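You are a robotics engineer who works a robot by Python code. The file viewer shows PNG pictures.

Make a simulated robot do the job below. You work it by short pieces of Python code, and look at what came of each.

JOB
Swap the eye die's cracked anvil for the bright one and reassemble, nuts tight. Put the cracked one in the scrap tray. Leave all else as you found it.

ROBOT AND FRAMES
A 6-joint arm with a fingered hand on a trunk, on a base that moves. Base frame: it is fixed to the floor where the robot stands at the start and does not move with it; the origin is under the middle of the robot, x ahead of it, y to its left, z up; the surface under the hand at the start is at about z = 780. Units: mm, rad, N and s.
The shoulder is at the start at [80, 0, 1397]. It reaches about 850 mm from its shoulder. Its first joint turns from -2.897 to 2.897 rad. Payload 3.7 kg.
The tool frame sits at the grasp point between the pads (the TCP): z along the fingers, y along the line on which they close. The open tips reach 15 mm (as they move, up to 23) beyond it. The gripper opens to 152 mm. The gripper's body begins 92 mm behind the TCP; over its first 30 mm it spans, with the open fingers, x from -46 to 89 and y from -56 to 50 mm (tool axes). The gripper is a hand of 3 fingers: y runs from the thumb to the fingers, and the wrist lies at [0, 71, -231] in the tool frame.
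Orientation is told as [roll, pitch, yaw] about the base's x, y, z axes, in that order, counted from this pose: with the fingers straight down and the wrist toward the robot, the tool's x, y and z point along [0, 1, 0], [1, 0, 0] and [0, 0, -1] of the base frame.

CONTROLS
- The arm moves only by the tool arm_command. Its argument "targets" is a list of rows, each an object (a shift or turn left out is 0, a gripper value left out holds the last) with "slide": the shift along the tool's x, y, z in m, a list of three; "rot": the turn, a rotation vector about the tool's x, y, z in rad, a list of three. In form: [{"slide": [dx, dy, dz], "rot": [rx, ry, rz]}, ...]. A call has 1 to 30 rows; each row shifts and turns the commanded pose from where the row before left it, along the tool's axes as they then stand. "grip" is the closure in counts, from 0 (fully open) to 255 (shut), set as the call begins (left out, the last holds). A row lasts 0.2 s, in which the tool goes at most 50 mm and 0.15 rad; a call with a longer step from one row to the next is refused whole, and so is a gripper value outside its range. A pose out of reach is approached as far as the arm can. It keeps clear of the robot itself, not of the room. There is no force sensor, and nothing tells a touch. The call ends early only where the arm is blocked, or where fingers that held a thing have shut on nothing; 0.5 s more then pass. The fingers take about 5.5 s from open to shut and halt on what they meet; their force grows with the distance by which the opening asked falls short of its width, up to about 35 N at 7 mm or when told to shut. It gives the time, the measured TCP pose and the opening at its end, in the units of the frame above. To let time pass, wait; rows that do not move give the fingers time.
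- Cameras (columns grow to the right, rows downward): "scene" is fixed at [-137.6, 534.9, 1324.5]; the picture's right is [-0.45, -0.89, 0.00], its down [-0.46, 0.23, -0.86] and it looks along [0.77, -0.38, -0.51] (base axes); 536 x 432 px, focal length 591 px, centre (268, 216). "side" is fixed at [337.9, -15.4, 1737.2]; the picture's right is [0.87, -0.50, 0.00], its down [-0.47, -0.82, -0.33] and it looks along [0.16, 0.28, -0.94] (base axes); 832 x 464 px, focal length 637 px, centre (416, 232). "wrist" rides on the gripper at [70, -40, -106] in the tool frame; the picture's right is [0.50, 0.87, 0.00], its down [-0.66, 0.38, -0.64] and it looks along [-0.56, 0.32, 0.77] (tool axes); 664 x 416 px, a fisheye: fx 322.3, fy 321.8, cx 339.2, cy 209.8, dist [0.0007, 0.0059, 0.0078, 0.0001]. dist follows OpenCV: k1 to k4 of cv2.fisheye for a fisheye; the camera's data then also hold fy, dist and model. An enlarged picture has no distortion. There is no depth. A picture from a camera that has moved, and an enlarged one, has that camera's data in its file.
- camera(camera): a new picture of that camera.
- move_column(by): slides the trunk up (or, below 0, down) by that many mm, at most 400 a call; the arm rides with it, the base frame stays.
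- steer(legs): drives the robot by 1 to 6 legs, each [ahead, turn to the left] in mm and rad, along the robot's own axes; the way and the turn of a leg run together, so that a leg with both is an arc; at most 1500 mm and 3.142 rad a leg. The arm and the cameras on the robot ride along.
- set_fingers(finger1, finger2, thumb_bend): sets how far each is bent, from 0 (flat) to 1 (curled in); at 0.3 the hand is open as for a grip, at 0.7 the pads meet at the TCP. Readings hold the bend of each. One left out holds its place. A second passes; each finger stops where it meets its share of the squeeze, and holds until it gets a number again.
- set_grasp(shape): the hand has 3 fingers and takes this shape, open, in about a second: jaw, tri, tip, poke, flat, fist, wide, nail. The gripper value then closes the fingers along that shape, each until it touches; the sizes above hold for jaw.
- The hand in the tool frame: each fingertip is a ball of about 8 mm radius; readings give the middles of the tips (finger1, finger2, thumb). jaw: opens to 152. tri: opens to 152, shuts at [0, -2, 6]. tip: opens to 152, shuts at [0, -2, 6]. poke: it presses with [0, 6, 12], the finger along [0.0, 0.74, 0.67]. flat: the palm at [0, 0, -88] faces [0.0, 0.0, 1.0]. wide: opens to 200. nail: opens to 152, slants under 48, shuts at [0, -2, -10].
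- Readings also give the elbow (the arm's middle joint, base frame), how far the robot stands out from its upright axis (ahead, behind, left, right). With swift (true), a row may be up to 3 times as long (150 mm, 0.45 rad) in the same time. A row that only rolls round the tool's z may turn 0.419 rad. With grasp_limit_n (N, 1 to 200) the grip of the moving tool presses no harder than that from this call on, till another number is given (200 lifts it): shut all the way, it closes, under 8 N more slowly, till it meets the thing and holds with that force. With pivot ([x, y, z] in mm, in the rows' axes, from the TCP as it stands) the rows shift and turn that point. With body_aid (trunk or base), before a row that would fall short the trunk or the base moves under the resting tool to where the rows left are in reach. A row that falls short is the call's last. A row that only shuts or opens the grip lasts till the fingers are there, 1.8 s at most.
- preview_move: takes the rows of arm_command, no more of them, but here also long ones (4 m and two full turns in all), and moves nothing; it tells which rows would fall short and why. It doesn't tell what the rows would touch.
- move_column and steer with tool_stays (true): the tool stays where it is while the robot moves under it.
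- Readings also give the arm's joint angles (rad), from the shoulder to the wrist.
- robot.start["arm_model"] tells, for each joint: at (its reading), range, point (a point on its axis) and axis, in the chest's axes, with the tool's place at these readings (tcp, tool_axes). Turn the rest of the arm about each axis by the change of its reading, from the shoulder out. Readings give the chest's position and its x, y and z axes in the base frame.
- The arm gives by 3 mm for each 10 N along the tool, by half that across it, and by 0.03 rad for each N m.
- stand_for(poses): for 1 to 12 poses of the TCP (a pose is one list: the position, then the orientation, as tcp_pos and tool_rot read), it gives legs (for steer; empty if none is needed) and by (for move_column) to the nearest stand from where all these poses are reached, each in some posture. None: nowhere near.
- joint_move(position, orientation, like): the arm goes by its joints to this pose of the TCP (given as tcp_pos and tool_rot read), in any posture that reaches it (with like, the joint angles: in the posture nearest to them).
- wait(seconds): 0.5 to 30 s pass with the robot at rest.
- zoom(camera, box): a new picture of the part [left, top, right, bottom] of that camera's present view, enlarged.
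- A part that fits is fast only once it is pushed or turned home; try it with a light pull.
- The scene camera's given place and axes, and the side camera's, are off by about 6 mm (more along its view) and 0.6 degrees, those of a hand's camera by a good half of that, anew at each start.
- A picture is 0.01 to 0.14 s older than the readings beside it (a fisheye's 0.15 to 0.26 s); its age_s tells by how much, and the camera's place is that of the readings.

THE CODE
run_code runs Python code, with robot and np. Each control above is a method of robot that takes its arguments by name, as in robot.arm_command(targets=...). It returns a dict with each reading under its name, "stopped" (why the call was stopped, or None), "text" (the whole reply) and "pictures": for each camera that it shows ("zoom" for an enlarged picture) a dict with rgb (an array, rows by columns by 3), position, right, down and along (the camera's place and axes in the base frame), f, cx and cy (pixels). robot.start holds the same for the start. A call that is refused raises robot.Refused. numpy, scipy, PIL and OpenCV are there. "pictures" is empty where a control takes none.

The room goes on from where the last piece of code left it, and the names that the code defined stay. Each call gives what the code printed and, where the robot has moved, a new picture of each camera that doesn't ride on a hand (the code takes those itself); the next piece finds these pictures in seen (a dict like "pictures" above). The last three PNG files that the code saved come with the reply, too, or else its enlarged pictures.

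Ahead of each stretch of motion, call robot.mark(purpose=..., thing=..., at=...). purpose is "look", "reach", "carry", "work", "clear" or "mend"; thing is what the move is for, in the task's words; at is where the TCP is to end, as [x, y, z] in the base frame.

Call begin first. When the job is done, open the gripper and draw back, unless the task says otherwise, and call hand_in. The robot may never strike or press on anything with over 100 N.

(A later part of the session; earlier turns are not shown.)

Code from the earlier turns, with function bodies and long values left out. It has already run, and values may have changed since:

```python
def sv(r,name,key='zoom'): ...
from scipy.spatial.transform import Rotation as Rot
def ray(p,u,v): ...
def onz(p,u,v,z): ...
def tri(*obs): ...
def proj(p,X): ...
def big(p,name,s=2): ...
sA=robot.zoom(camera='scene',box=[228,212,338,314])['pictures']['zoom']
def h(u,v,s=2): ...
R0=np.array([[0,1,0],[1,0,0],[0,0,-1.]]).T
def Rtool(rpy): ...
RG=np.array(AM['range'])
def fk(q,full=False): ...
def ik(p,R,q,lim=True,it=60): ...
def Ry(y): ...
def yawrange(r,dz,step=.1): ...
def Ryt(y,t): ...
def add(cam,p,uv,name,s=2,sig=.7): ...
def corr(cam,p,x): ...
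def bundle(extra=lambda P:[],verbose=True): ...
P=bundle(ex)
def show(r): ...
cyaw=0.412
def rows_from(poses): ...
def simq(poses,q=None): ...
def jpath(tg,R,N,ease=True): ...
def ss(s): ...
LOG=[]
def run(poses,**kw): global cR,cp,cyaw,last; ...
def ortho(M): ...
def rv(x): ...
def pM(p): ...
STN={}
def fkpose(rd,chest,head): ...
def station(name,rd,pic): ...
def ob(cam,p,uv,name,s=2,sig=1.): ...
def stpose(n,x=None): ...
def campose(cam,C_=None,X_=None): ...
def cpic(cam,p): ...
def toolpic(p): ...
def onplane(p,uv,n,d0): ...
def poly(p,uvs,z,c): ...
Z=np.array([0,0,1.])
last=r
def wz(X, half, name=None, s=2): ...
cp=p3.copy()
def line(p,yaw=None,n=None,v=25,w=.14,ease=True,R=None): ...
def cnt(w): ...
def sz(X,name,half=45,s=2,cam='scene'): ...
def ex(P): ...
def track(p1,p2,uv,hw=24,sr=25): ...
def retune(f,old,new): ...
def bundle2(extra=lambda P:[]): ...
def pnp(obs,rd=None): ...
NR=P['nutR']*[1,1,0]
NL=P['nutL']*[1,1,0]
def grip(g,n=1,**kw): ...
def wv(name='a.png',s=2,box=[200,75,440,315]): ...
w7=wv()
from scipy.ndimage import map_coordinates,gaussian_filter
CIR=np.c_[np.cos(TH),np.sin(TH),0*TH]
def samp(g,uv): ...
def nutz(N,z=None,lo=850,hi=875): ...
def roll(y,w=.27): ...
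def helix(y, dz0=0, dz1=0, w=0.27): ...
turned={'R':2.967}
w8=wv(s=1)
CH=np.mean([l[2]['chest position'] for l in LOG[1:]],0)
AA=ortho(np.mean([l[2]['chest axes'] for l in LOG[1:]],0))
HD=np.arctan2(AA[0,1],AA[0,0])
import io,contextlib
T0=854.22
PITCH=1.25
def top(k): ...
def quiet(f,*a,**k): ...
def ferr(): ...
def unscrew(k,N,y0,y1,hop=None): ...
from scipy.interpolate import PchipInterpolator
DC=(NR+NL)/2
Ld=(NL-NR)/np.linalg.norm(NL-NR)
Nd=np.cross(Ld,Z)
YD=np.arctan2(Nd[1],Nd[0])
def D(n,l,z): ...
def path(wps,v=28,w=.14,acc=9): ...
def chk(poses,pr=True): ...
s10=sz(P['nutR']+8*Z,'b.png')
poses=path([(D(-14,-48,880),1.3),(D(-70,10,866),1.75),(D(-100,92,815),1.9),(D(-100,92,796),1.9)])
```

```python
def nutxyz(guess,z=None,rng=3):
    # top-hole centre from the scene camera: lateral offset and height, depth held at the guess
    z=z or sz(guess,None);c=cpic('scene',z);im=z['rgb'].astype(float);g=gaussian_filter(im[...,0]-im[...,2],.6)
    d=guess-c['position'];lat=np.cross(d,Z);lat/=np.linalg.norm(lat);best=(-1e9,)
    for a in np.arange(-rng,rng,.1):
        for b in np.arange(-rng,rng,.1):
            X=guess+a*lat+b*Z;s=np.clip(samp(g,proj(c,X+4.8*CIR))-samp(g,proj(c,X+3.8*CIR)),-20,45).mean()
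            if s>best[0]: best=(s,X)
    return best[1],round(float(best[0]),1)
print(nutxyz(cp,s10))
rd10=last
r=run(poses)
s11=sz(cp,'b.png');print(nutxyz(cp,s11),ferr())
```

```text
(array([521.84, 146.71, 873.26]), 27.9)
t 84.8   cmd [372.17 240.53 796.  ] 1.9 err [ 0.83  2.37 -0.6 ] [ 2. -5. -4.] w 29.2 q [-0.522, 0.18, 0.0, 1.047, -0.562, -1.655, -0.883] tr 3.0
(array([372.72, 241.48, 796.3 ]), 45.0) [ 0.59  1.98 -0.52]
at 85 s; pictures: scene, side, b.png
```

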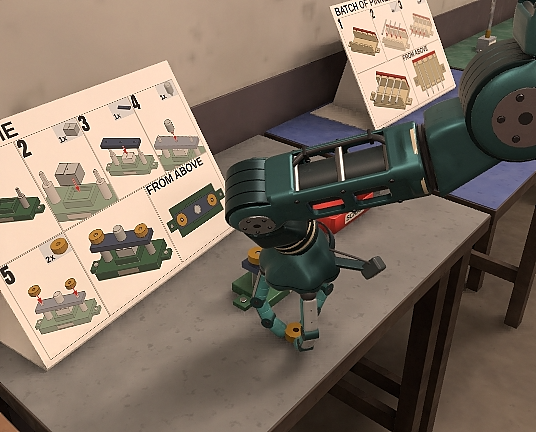

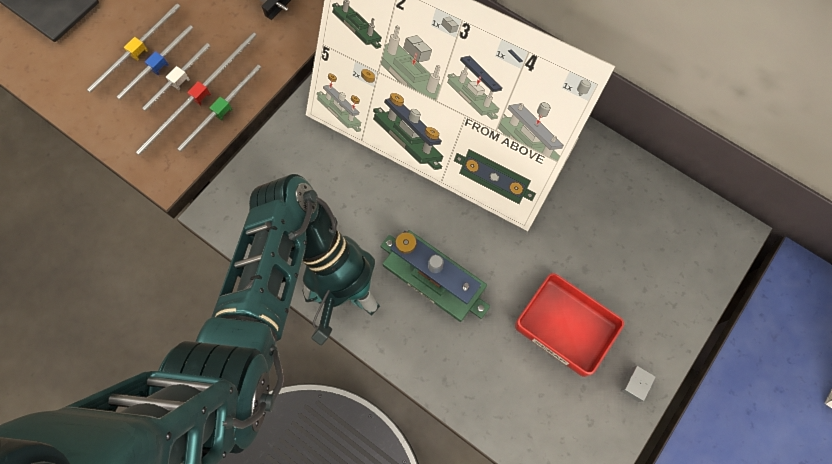

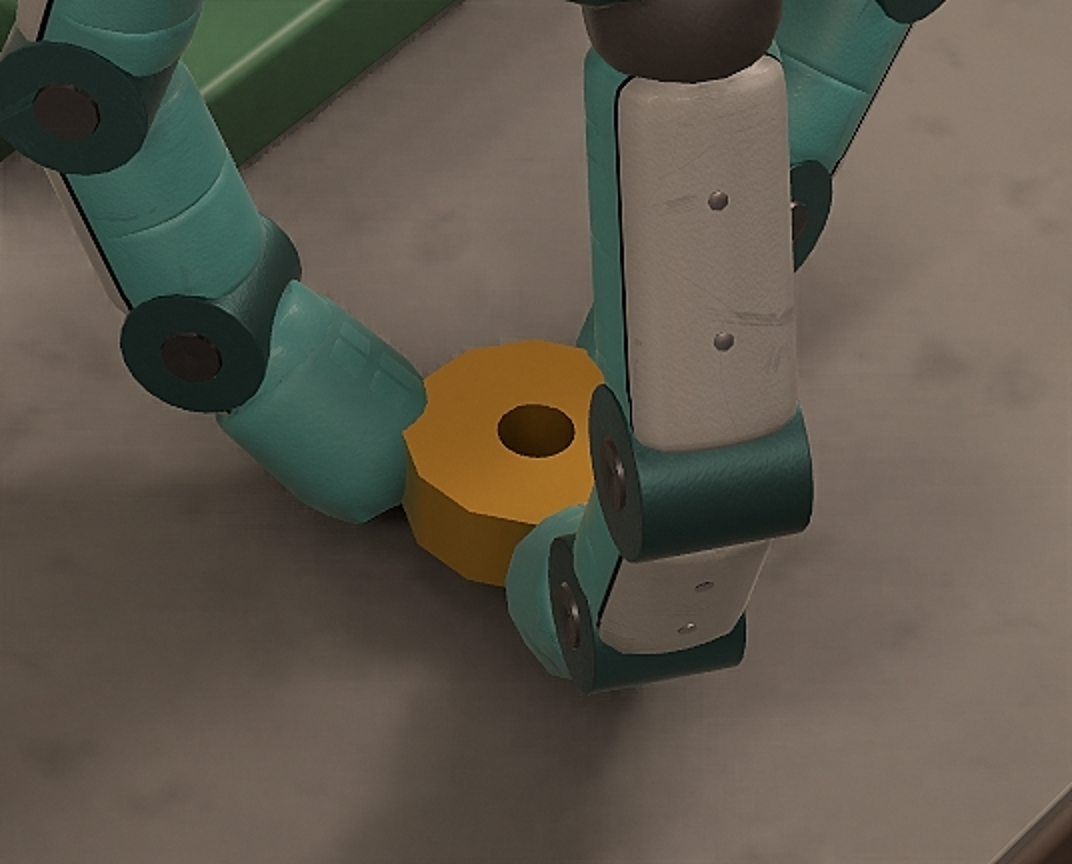

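```python
robot.mark(purpose='clear',thing='right nut',at=list(map(float,cp)))
PARK_R=(cp.copy(),cyaw)
r=grip(cnt(43))
print(nutxyz(cp));w12=wv('c.png',1);rd12=last
poses=path([(cp+25*Z,1.85),(D(-60,78,868),1.5),(D(-4,55,879),1.1),(NL+868*Z,.85),(NL+855.5*Z,.672)])
if chk(poses):
    robot.mark(purpose='reach',thing='left nut of the eye die',at=list(map(float,poses[-1][0])))
    r=run(poses);w13=wv();rd13=last;s13=sz(P['nutL'],'b.png',s=1);print(ferr())
```

```text
t 86.3   cmd [372.17 240.53 796.  ] 1.9 err [0.03 0.87 0.3 ] [ 2. -5. -4.] w 43.5 q [-0.522, 0.178, 0.0, 1.051, -0.562, -1.658, -0.887] tr 3.0
(array([372.82, 241.65, 796.4 ]), 45.0)
[-100.     92.    800.53    1.9 ] [ 1.08 -1.67 -0.91  0.  ]
[-100.     92.    813.08    1.87] [ 1.15 -1.73 -0.92  0.  ]
[-96.26  90.78 832.92   1.8 ] [ 1.23 -1.83 -0.91  0.  ]
[-81.2   85.73 852.56   1.67] [ 1.25 -1.93 -0.88  0.01]
[-64.55  79.76 865.81   1.54] [ 1.23 -1.99 -0.82  0.  ]
[-45.15  71.97 872.29   1.41] [ 1.15 -2.01 -0.74  0.  ]
[-25.43  63.79 876.17   1.3 ] [ 1.05 -2.01 -0.67  0.  ]
[ -9.34  57.14 878.53   1.18] [ 0.94 -2.   -0.58  0.  ]
[ -2.72  54.54 878.14   1.05] [ 0.86 -2.   -0.46  0.  ]
[ -0.44  53.79 871.94   0.92] [ 0.76 -1.97 -0.33  0.  ]
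[  0.    53.65 864.17   0.79] [ 0.66 -1.93 -0.2   0.  ]
[  0.    53.65 857.83   0.7 ] [ 0.57 -1.88 -0.12  0.  ]
[  0.    53.65 855.5    0.67] [ 0.54 -1.86 -0.1   0.  ]
13 rows LIMIT q4min 0.54 q6min -2.01 |q7| 0.92
at 86 s; pictures: scene, side, c.png
```

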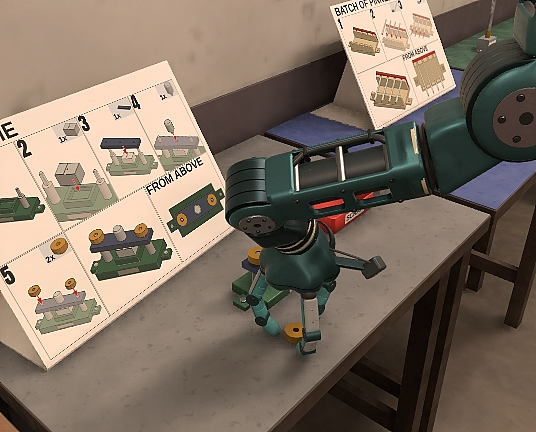

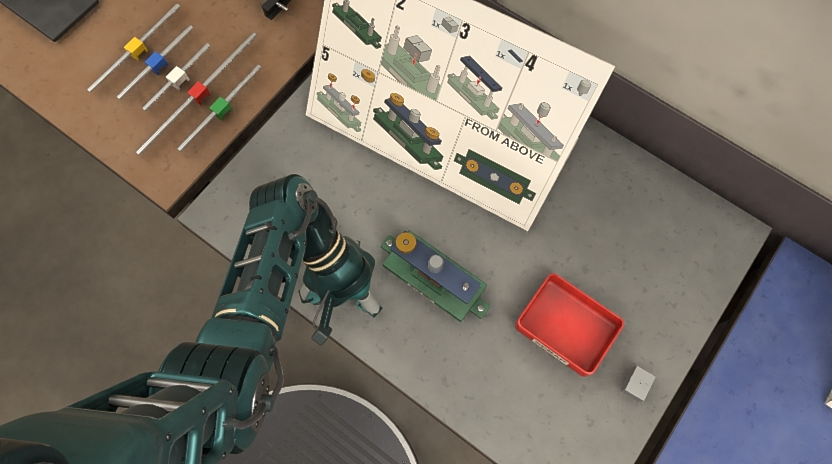

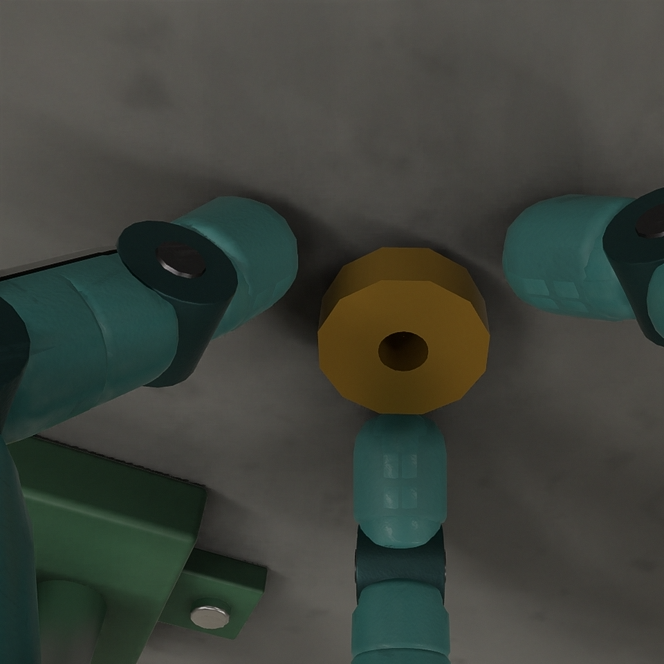

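```python
cp=cp+[.4,.8,0];PARK_R=(cp.copy(),cyaw)
poses=path([(cp+25*Z,1.88),(D(-60,78,866),1.6),(D(-4,55,877),1.15),(NL+867*Z,.88),(NL+855.5*Z,.672)])
if chk(poses,False):
    robot.mark(purpose='reach',thing='left nut of the eye die',at=list(map(float,poses[-1][0])))
    r=run(poses);w13=wv();rd13=last;s13=sz(P['nutL'],'b.png',s=1);print(ferr())
```

```text
13 rows ok q4min 0.54 q6min -1.99 |q7| 0.95
t 89.4   cmd [479.19 244.59 855.5 ] 0.672 err [-1.49 -0.39 -1.1 ] [-3. -4. -2.] w 43.2 q [-0.161, 0.614, 0.0, 0.567, -0.07, -1.874, -0.093] tr 3.0
[ 0.26  0.55 -0.12]
at 89 s; pictures: scene, side, a.png, b.png
```

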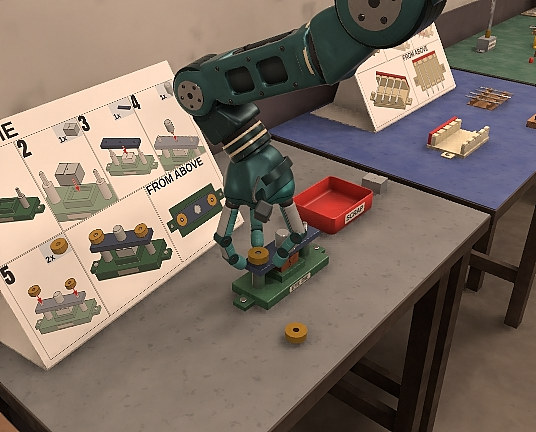

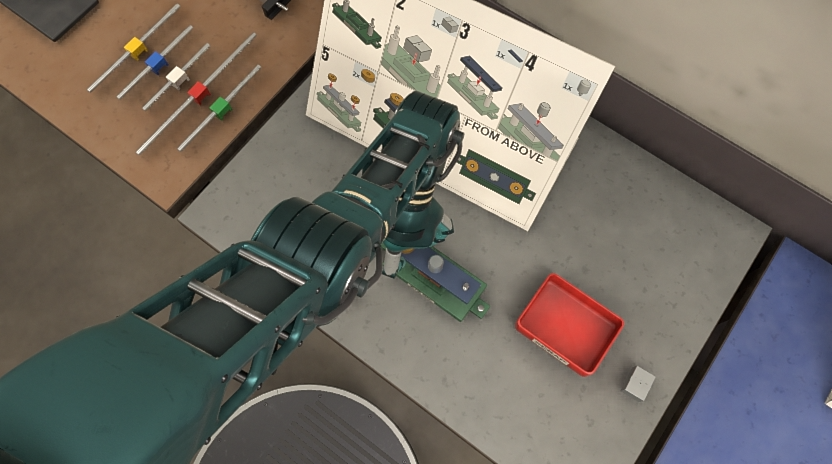

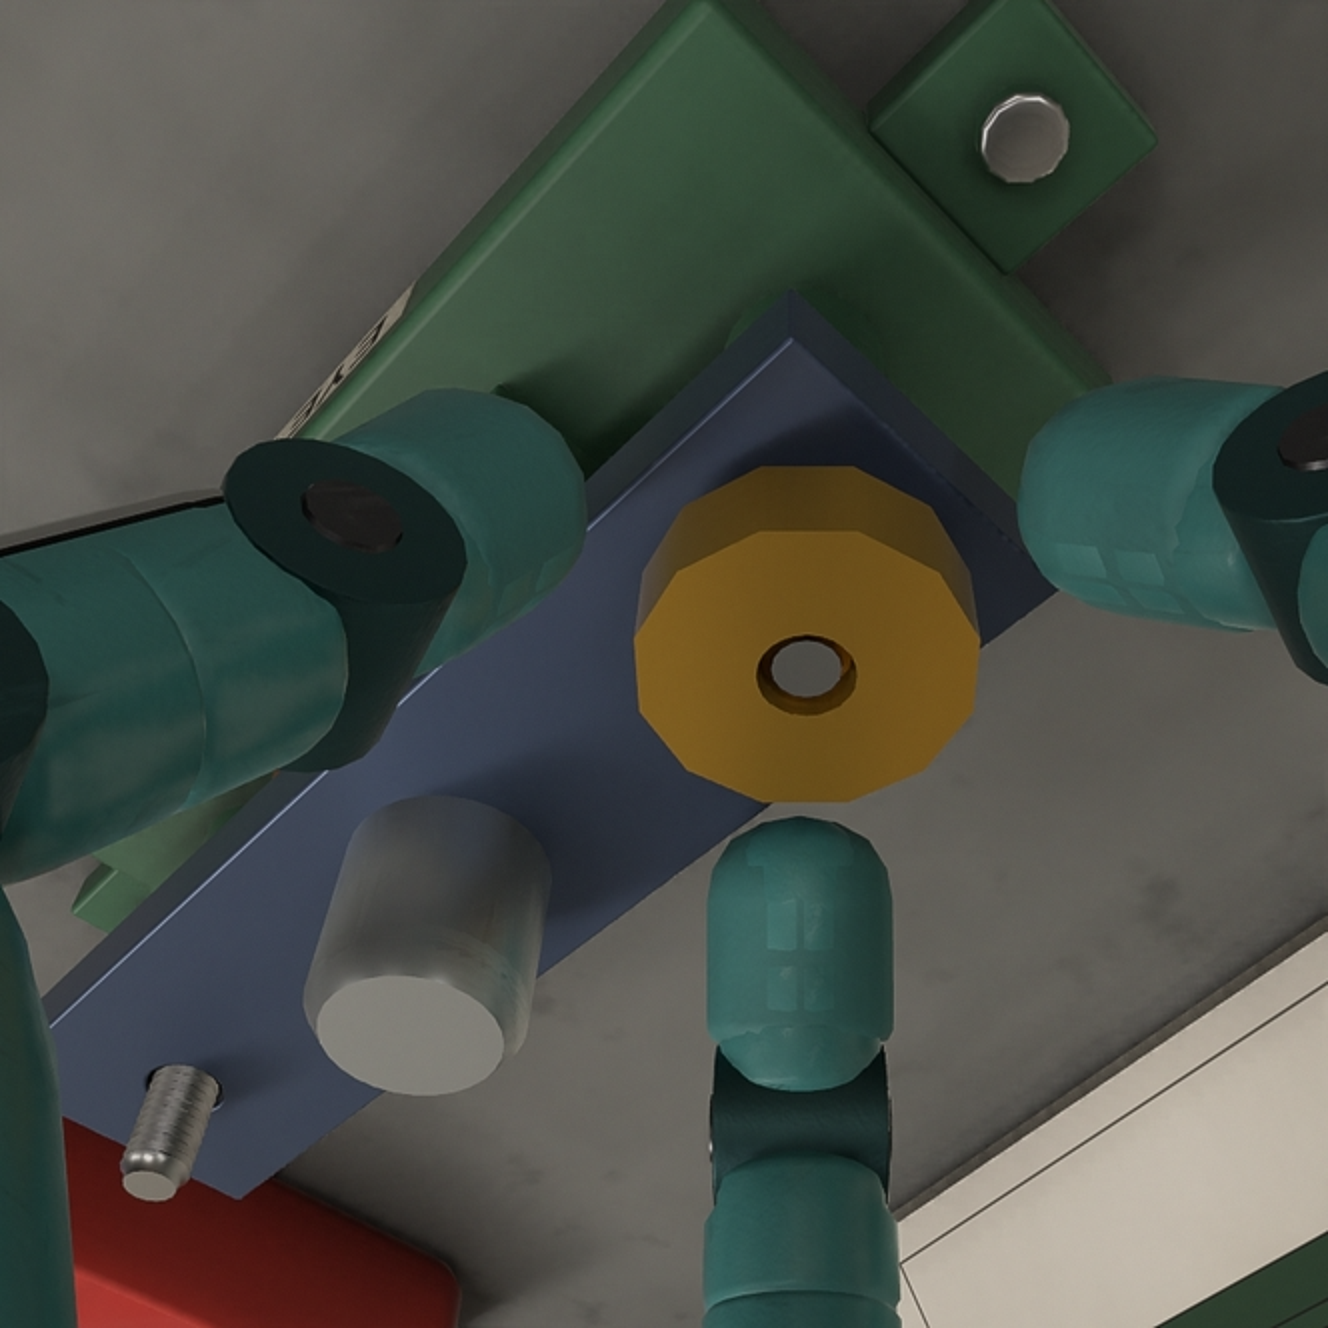

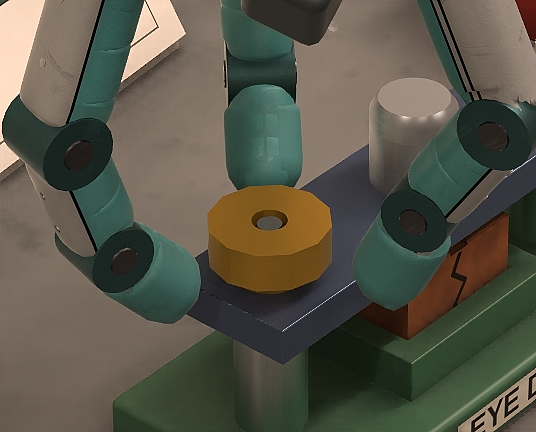

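```python
o13=dict(nutL=(807,675),studL=(807,668.5),pl_fl=(792,340),boltL=(1025,138),punch=(410,1034),studR=(149,1185))
station('s13',rd13,w13)
for k,uv in o13.items(): ob('s13',w13,uv,k)
pnp([(w13,uv,k) for k,uv in o13.items()])
ex1=ex
def ex(P):
    p,R=P['_sp']['s5'];return ex1(P)+list((R.T@(P['nutR']-p))[:2]/.3)
bundle2(ex)
for k in ('nutR','nutL','studR','studL','punch','pl_fr','a3b'): print(k,P[k])
for n in STN: print(n,stpose(n)[0],STN[n]['x'][:3],STN[n]['x'][3:]*1000)
p,R=stpose('s13');print(P['nutL']-p,p-cp,w13['position'])
```

```text
pnp [481.11 243.3  855.21] -cmd [ 1.92 -1.29 -0.29] [-6.3 -5.7 -1.3] res 1.5
cost 31.2 158 wrist [-1.57 -1.87 -2.24] [-0.03 -0.09  0.03]
worst [('scene', 'a2', 1.3), ('scene', 'tip', 1.2), ('scene', 'punch', 1.1), ('scene', 'tip', 1.1)]
nutR [520.81 146.36 853.57]
nutL [478.28 245.26 853.57]
studR [520.82 146.34 852.76]
studL [478.26 245.24 852.7 ]
punch [499.72 195.74 861.5 ]
pl_fr [510.73 124.91 838.4 ]
a3b [646.23 -90.08 780.93]
s0 [ 519.8  -199.43  908.83] [-0.04 -0.11 -0.29] [-0.69 -0.59 -0.86]
s1 [652.84  44.32 989.59] [ 0.16  0.69 -0.86] [ 2.57 -1.9   2.5 ]
s2 [523.74 146.72 893.84] [-0.22  0.22 -0.05] [ 2.38  0.14 -4.84]
s3 [524.18 146.21 893.7 ] [ 0.13 -0.45 -0.57] [ 0.93  0.24 -2.75]
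s4 [519.94 145.8  857.63] [-0.85  0.28  1.72] [-0.1  -1.02 10.04]
s5 [520.91 146.4  854.62] [-0.65 -0.42 -0.33] [-1.21  1.16 -2.01]
s13 [479.76 244.15 854.94] [ 2.05 -0.23  0.9 ] [-2.76 -0.29  1.77]
[-1.48  1.11 -1.37] [ 0.57 -0.43 -0.56] [402.4 274.6 959. ]
at 89 s; pictures: none, as the robot has not moved
```

```python
def frame():
    global NR,NL,DC,Ld,Nd,YD,T0
    NR=P['studR']*[1,1,0];NL=P['studL']*[1,1,0];DC=(NR+NL)/2;Ld=(NL-NR)/np.linalg.norm(NL-NR);Nd=np.cross(Ld,Z);YD=np.arctan2(Nd[1],Nd[0]);T0=P['nutL'][2]
frame();cp=cp+[0,-.4,-.6]
print(nutz(NL,sA),T0)
r=run(line(NL+(T0+1.5)*Z+[-.3,0,0],n=2),grip=cnt(35))
robot.mark(purpose='work',thing='left nut: grip and unscrew, regripping between strokes',at=list(map(float,NL+859*Z)))
r=grip(255);print(r['fingertips'])
poses=line(cp+[.3,0,.1],cyaw+.26,n=3,ease=False)
p_,y_=poses[-1][0],cyaw+.26
for y in np.linspace(y_,3.465-.1,12)[1:]: poses.append((p_.copy(),Ry(y)))
poses.append((p_+.5*Z,Ry(3.465)))
if chk(poses,False):
    r=run(poses);turned['L']=3.465-.672;print(nutz(NL),top('L'),ferr())
    w14=wv(s=1);s14=sz(P['nutL'],'b.png',s=1)
```

```text
(853.65, 35.0) 853.5736267797677
t 90.5   cmd [477.96 245.24 855.07] 0.672 err [-0.36 -0.74 -0.07] [-2. -3. -1.] w 34.9 q [-0.164, 0.604, 0.0, 0.588, -0.068, -1.885, -0.093] tr 3.0
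t 91.9   cmd [477.96 245.24 855.07] 0.672 err [-0.46 -0.34 -0.47] [-2. -3. -1.] w 23.2 q [-0.164, 0.607, 0.0, 0.576, -0.068, -1.878, -0.091] tr 3.0
[[16.5, 10.6, 5.9], [-17.1, 9.8, 5.4], [0.3, -18.5, 4.9]]
15 rows ok q4min 0.56 q6min -1.86 |q7| 2.76
t 95.3   cmd [478.26 245.24 855.67] 3.465 err [-0.36  1.06  0.33] [ 3. -2.  1.] w 23.9 q [-0.195, 0.065, 0.0, 1.438, -0.244, -0.834, -2.758] tr 3.0
(854.25, 28.2) 854.1292764748373 [ 1.59  1.73 -0.05]
at 95 s; pictures: scene, side, a.png, b.png
```

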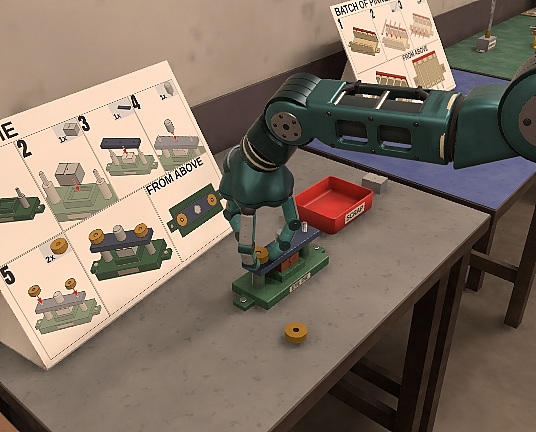

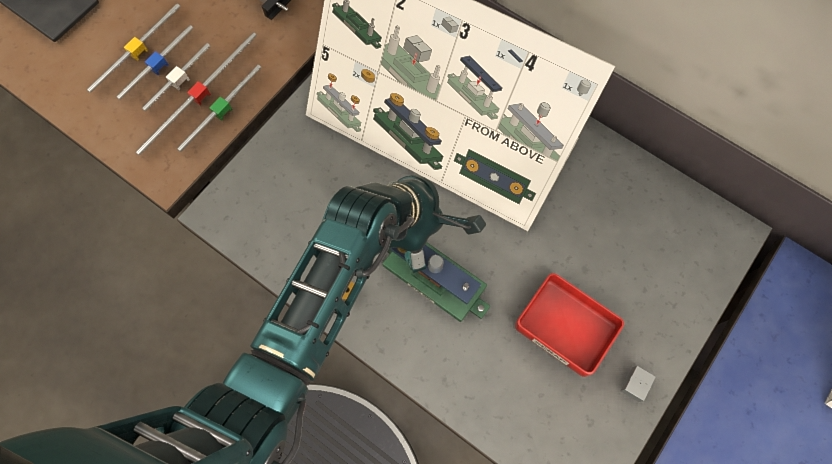

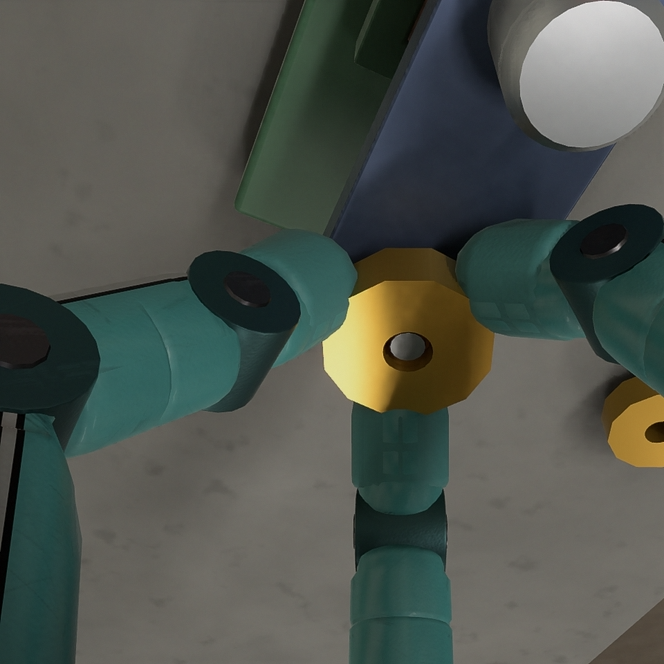

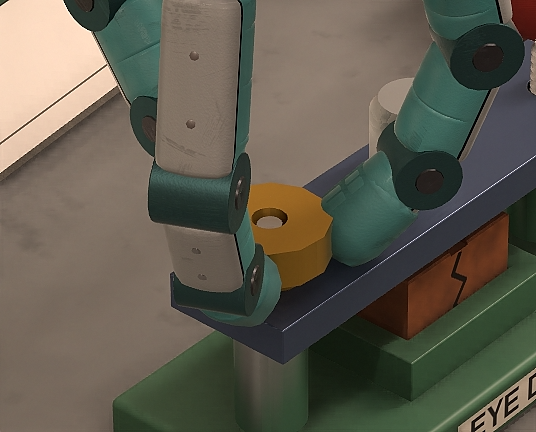

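```python
for i in range(6):
    e=unscrew('L',NL,0.323,3.465)
    if abs(e)>.5: break
w15=wv(s=1);s15=sz(P['nutL'],'b.png',s=1)
```

```text
turns 0.94 exp 854.95 seen (854.9, 21.7) w 27.8 27.6 free err [-0.65  1.24  0.38] end err [0.08 0.51 0.23] q6 -0.841
turns 1.44 exp 855.58 seen (855.45, 22.4) w 28.0 28.0 free err [-0.45  1.16  0.68] end err [1.27 0.96 0.06] q6 -0.843
turns 1.94 exp 856.20 seen (856.1, 21.0) w 28.6 28.0 free err [-0.15  0.52 -0.21] end err [-0.03  1.41 -0.4 ] q6 -0.846
turns 2.44 exp 856.83 seen (856.75, 22.8) w 27.1 27.0 free err [-0.24  1.49  0.99] end err [1.36 0.62 0.61] q6 -0.848
turns 2.94 exp 857.45 seen (857.4, 23.5) w 27.5 27.4 free err [-0.24  1.18  0.67] end err [-0.05  0.85 -0.05] q6 -0.855
turns 3.44 exp 858.08 seen (858.95, 22.3) w 27.9 27.2 free err [0.32 1.4  1.26] end err [0.31 1.54 0.81] q6 -0.855
at 152 s; pictures: scene, side, a.png, b.png
```

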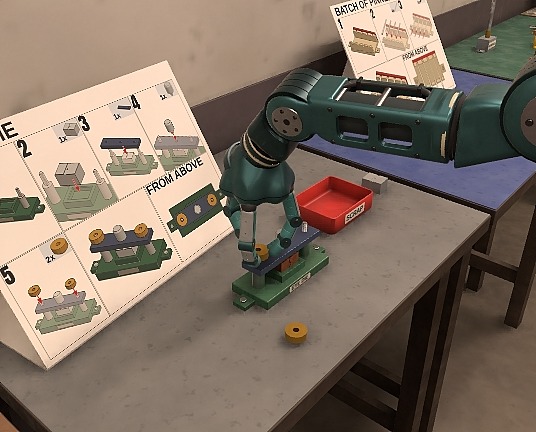

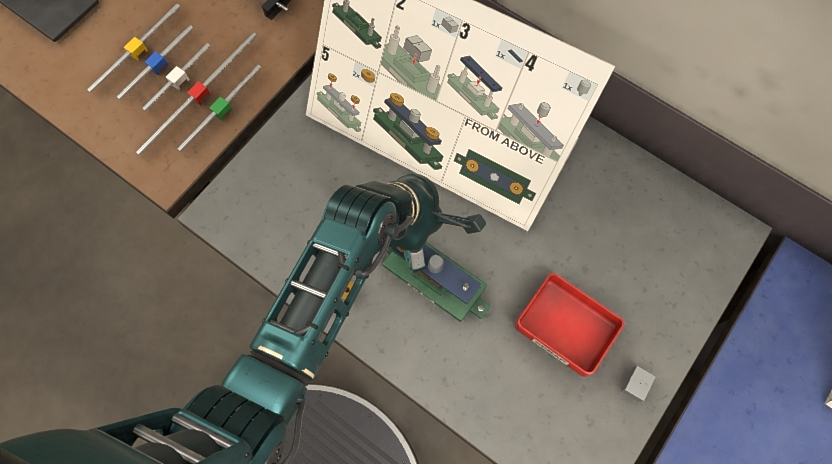

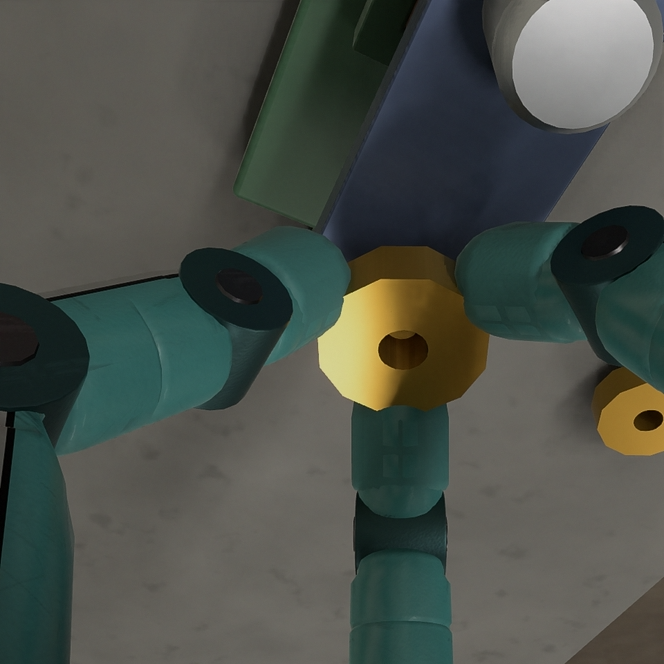

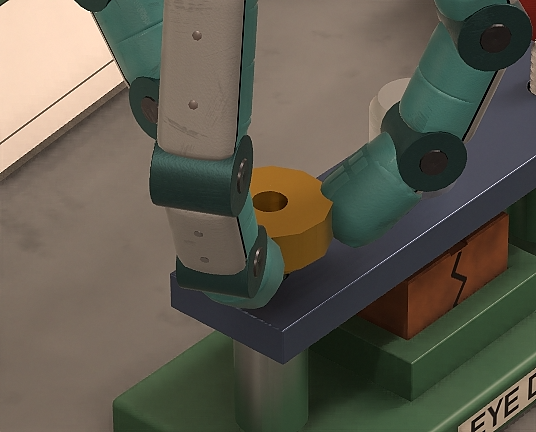

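```python
PKL=PARK_R[0]*[1,1,0]+[0,-.4,0]+96*Ld
robot.mark(purpose='carry',thing='left nut',at=list(map(float,PKL+795.6*Z)))
r=run(line(cp+3*Z,n=1));m=nutz(NL);print(m)
if m[0]>861:
    poses=path([(cp+11*Z,3.465),(cp+17*Z-8*Nd+10*Ld,3.35),(D(-70,150,850),2.7),(PKL+815*Z,2.3),(PKL+795.6*Z,2.2)])
    if chk(poses):
        r=run(poses);s16=sz(cp,'b.png',s=1);print(nutxyz(cp,s16),ferr());w16=wv(s=1)
```

```text
t 152.6   cmd [478.26 245.24 862.68] 3.465 err [ 0.64  0.06 -0.28] [ 1. -6. -2.] w 26.8 q [-0.197, 0.056, 0.0, 1.478, -0.243, -0.864, -2.763] tr 3.0
(860.5, 21.0)
at 153 s; pictures: scene, side, 157_zoom.png
```

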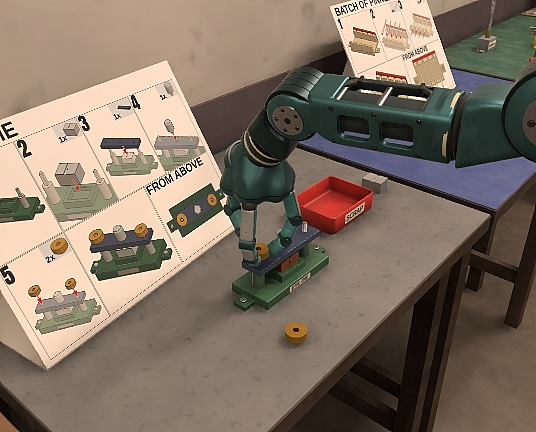

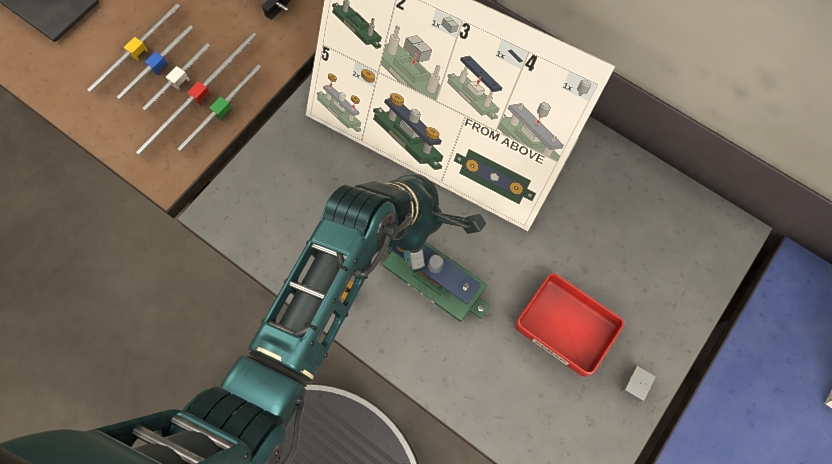

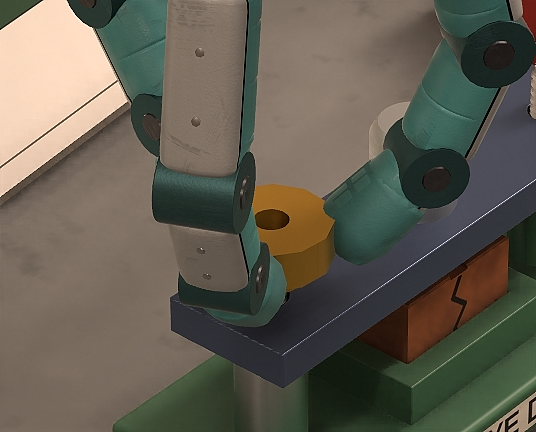

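```python
r=run(line(cp+[-.2,-.4,11],n=3));m=nutxyz(cp-Z);print(m)
if m[0][2]>871 and m[1]>15:
    poses=path([(cp+3*Z-8*Nd+10*Ld,3.35),(D(-70,150,850),2.7),(PKL+815*Z,2.3),(PKL+795.8*Z,2.2)])
    if chk(poses):
        r=run(poses);s16=sz(cp,'b.png',s=1);print(nutxyz(cp,s16),ferr());w16=wv(s=1)
```

```text
t 153.7   cmd [478.06 244.84 873.68] 3.465 err [-2.26  0.36 -0.48] [-1. -7. -2.] w 27.1 q [-0.197, 0.049, 0.0, 1.529, -0.234, -0.909, -2.777] tr 3.0
(array([477.42, 243.49, 871.48]), 28.9)
[ -2.88  56.57 875.67  -2.86] [ 1.54 -0.93 -2.71  0.  ]
[-10.58  66.48 876.51  -2.96] [ 1.55 -0.99 -2.53  0.  ]
[-22.44  82.92 873.39  -3.09] [ 1.54 -1.07 -2.3   0.  ]
[-35.77 101.86 868.27   3.06] [ 1.51 -1.17 -2.07  0.  ]
[-49.14 120.9  862.14   2.93] [ 1.46 -1.28 -1.86  0.  ]
[-61.92 138.92 855.26   2.79] [ 1.4  -1.39 -1.67  0.  ]
[-73.31 154.41 847.51   2.66] [ 1.32 -1.48 -1.5   0.  ]
[-84.59 169.23 837.84   2.53] [ 1.22 -1.56 -1.32  0.  ]
[-93.98 181.43 827.16   2.41] [ 1.11 -1.6  -1.16  0.  ]
[-98.8  187.65 815.22   2.3 ] [ 1.   -1.61 -1.03  0.  ]
[-98.8  187.65 804.66   2.24] [ 0.89 -1.59 -0.94  0.  ]
[-98.8  187.65 798.19   2.21] [ 0.83 -1.57 -0.9   0.  ]
[-98.8  187.65 795.8    2.2 ] [ 0.8  -1.56 -0.89  0.  ]
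13 rows ok q4min 0.80 q6min -1.61 |q7| 2.71
t 156.8   cmd [334.62 329.11 795.8 ] 2.2 err [-0.72 -0.51 -0.4 ] [ 3. -5.  2.] w 26.4 q [-0.773, 0.337, 0.0, 0.81, -0.583, -1.562, -0.885] tr 3.0
(array([334.66, 329.2 , 794.6 ]), 45.0) [-0.11  0.68  0.42]
at 157 s; pictures: scene, side, b.png, a.png
```

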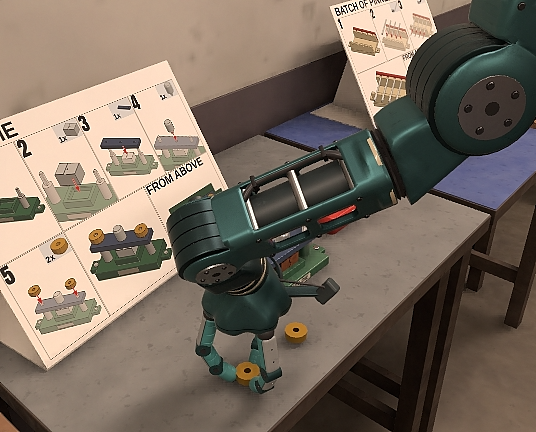

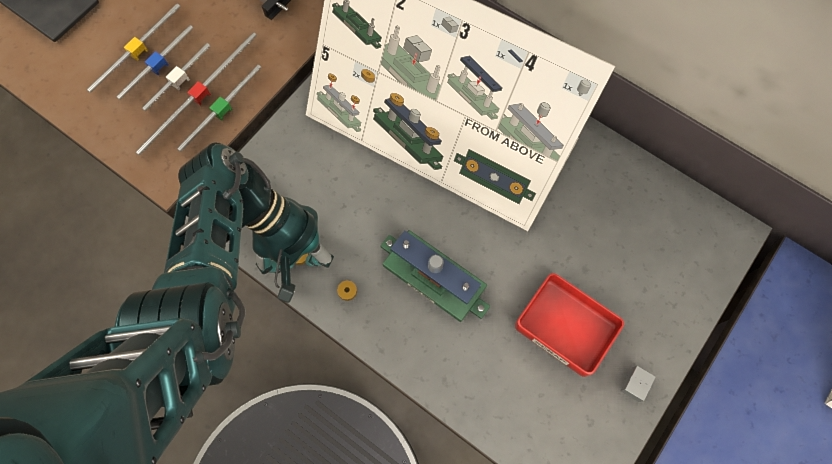

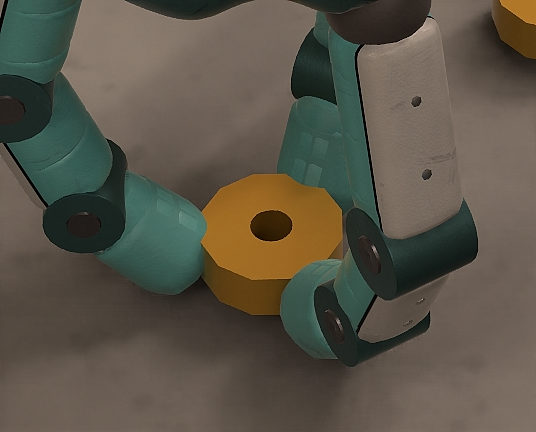

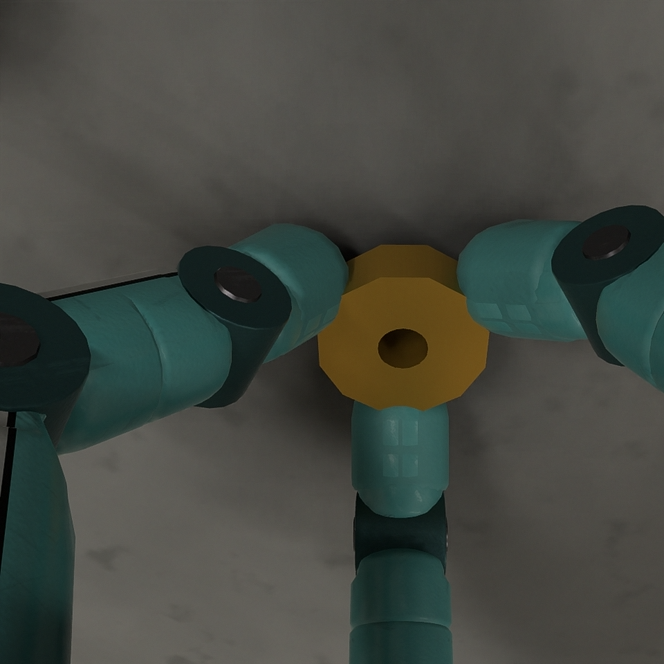

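```python
robot.mark(purpose='clear',thing='left nut',at=list(map(float,cp)))
PARK_L=(cp.copy(),cyaw)
r=grip(cnt(43));w17=wv(None);rd17=last;print(nutxyz(cp))
tP0=robot.zoom(camera='side',box=[365,225,505,325])['pictures']['zoom']
GP=D(8.8,0,839)
poses=path([(cp+25*Z,2.1),(D(-45,85,868),1.6),(D(4,8,879),.95),(D(8.8,0,865),YD+.12),(GP,YD)])
if chk(poses):
    robot.mark(purpose='reach',thing='blue plate with the punch',at=list(map(float,GP)))
    r=run(poses,grip=cnt(72));w18=wv(box=[190,30,480,320]);rd18=last;s18=sz(DC+840*Z,'b.png',half=55);print(ferr(),r['fingertips'])
```

```text
t 158.0   cmd [334.62 329.11 795.8 ] 2.2 err [-0.72 -0.91 -0.5 ] [-0. -8.  3.] w 44.1 q [-0.773, 0.337, 0.0, 0.812, -0.583, -1.562, -0.885] tr 3.0
(array([334.66, 329.2 , 794.7 ]), 45.0)
[-98.8  187.65 800.91   2.19] [ 0.84 -1.59 -0.89  0.  ]
[-98.8  187.65 814.92   2.13] [ 0.93 -1.67 -0.89  0.  ]
[-93.96 177.98 833.22   2.02] [ 1.04 -1.78 -0.88  0.  ]
[-82.62 155.59 845.28   1.92] [ 1.11 -1.85 -0.89  0.  ]
[-70.56 132.18 854.45   1.82] [ 1.15 -1.89 -0.9   0.  ]
[-58.03 108.45 862.04   1.72] [ 1.17 -1.92 -0.89  0.  ]
[-44.88  84.8  868.04   1.6 ] [ 1.16 -1.95 -0.86  0.  ]
[-31.22  62.46 872.14   1.46] [ 1.11 -1.97 -0.81  0.  ]
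[-17.88  41.64 875.31   1.32] [ 1.05 -1.98 -0.74  0.  ]
[ -6.67  24.49 877.53   1.18] [ 0.98 -1.99 -0.65  0.  ]
[  1.17  12.47 878.77   1.04] [ 0.9  -2.   -0.55  0.  ]
[  4.87   6.56 878.68   0.9 ] [ 0.84 -2.   -0.43  0.01]
[  6.79   3.36 875.72   0.76] [ 0.77 -1.99 -0.31  0.01]
[  8.22   0.97 870.72   0.62] [ 0.69 -1.96 -0.18  0.  ]
[  8.8   -0.   860.55   0.49] [ 0.56 -1.88 -0.06  0.  ]
[  8.8   -0.   848.91   0.42] [ 0.26 -1.7  -0.01  0.01]
[  8.8   -0.   841.73   0.41] [ 0.26 -1.69  0.   32.42]
[  8.8   -0.   839.     0.41] [ 0.41 -1.78  0.01 25.14]
18 rows LIMIT q4min 0.26 q6min -2.00 |q7| 0.90
at 158 s; pictures: scene, side, 166_zoom.png, 167_zoom.png, 168_zoom.png
```

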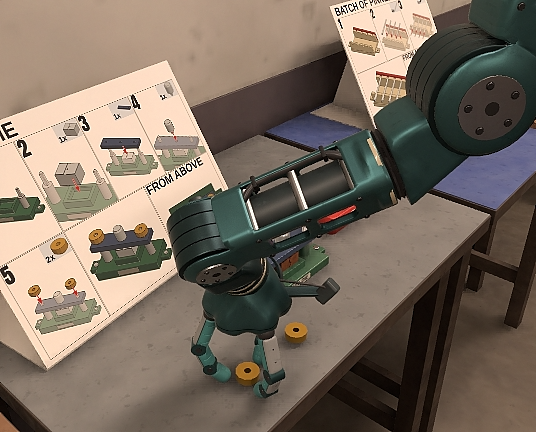

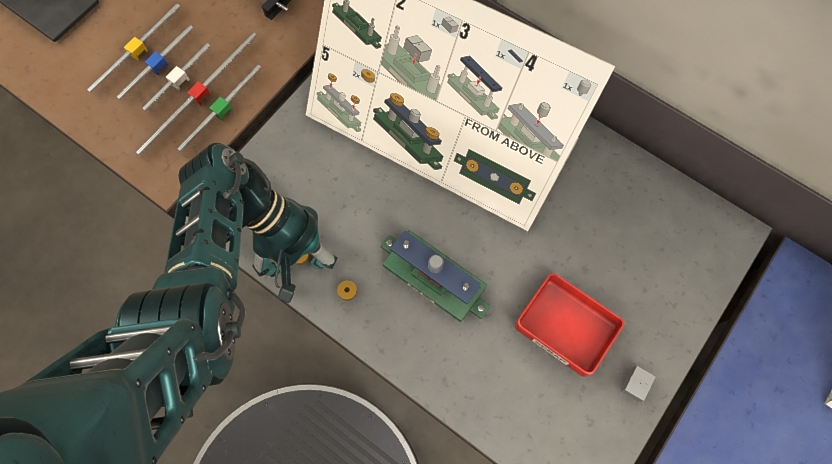

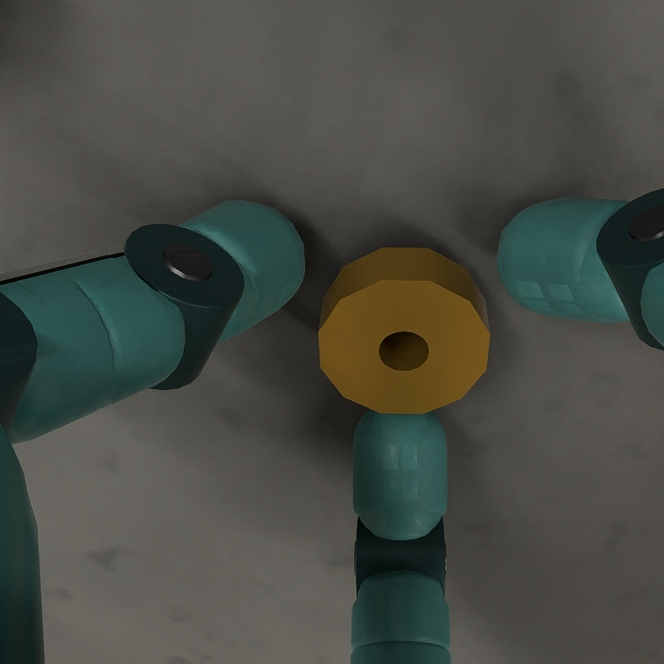

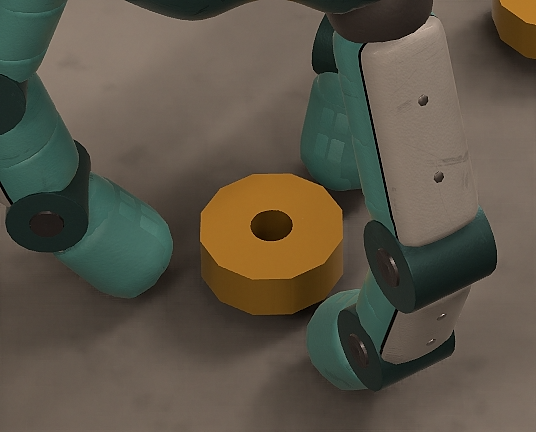

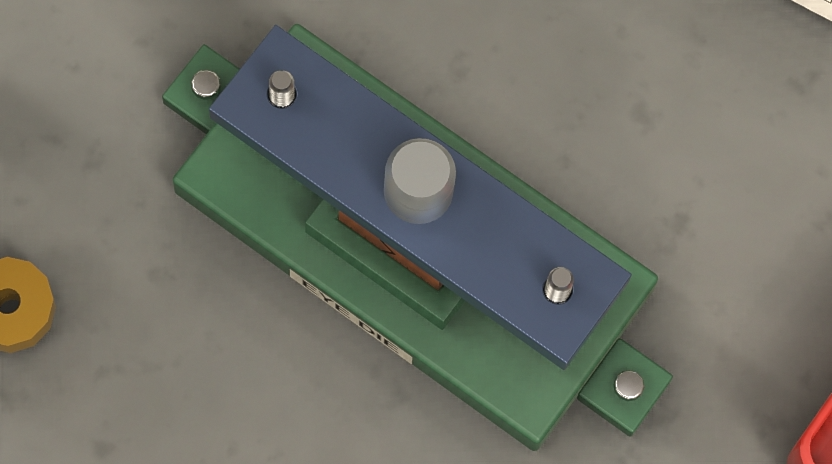

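```python
YP=YD+2*np.pi/3
poses=path([(cp+25*Z,2.22),(D(-45,85,872),2.38),(D(4,8,882),YP-.02),(D(8.8,0,865),YP),(GP,YP)])
if chk(poses,False):
    robot.mark(purpose='reach',thing='blue plate with the punch',at=list(map(float,GP)))
    r=run(poses,grip=cnt(68));w18=wv(box=[190,30,480,320]);rd18=last;s18=sz(DC+840*Z,'b.png',half=55);print(ferr(),r['fingertips'])
```

```text
15 rows ok q4min 0.85 q6min -1.70 |q7| 1.81
t 161.3   cmd [507.63 199.27 839.  ] 2.501 err [-0.53  0.83 -0.  ] [ 3.  0. -1.] w 69.1 q [-0.175, 0.215, 0.0, 1.18, -0.702, -1.215, -1.719] tr 3.0
[0.34 1.   1.  ] [[36.8, 21.3, 5.7], [-37.1, 20.8, 6.2], [0.3, -42.4, 6.2]]
at 161 s; pictures: scene, side, a.png, b.png
```

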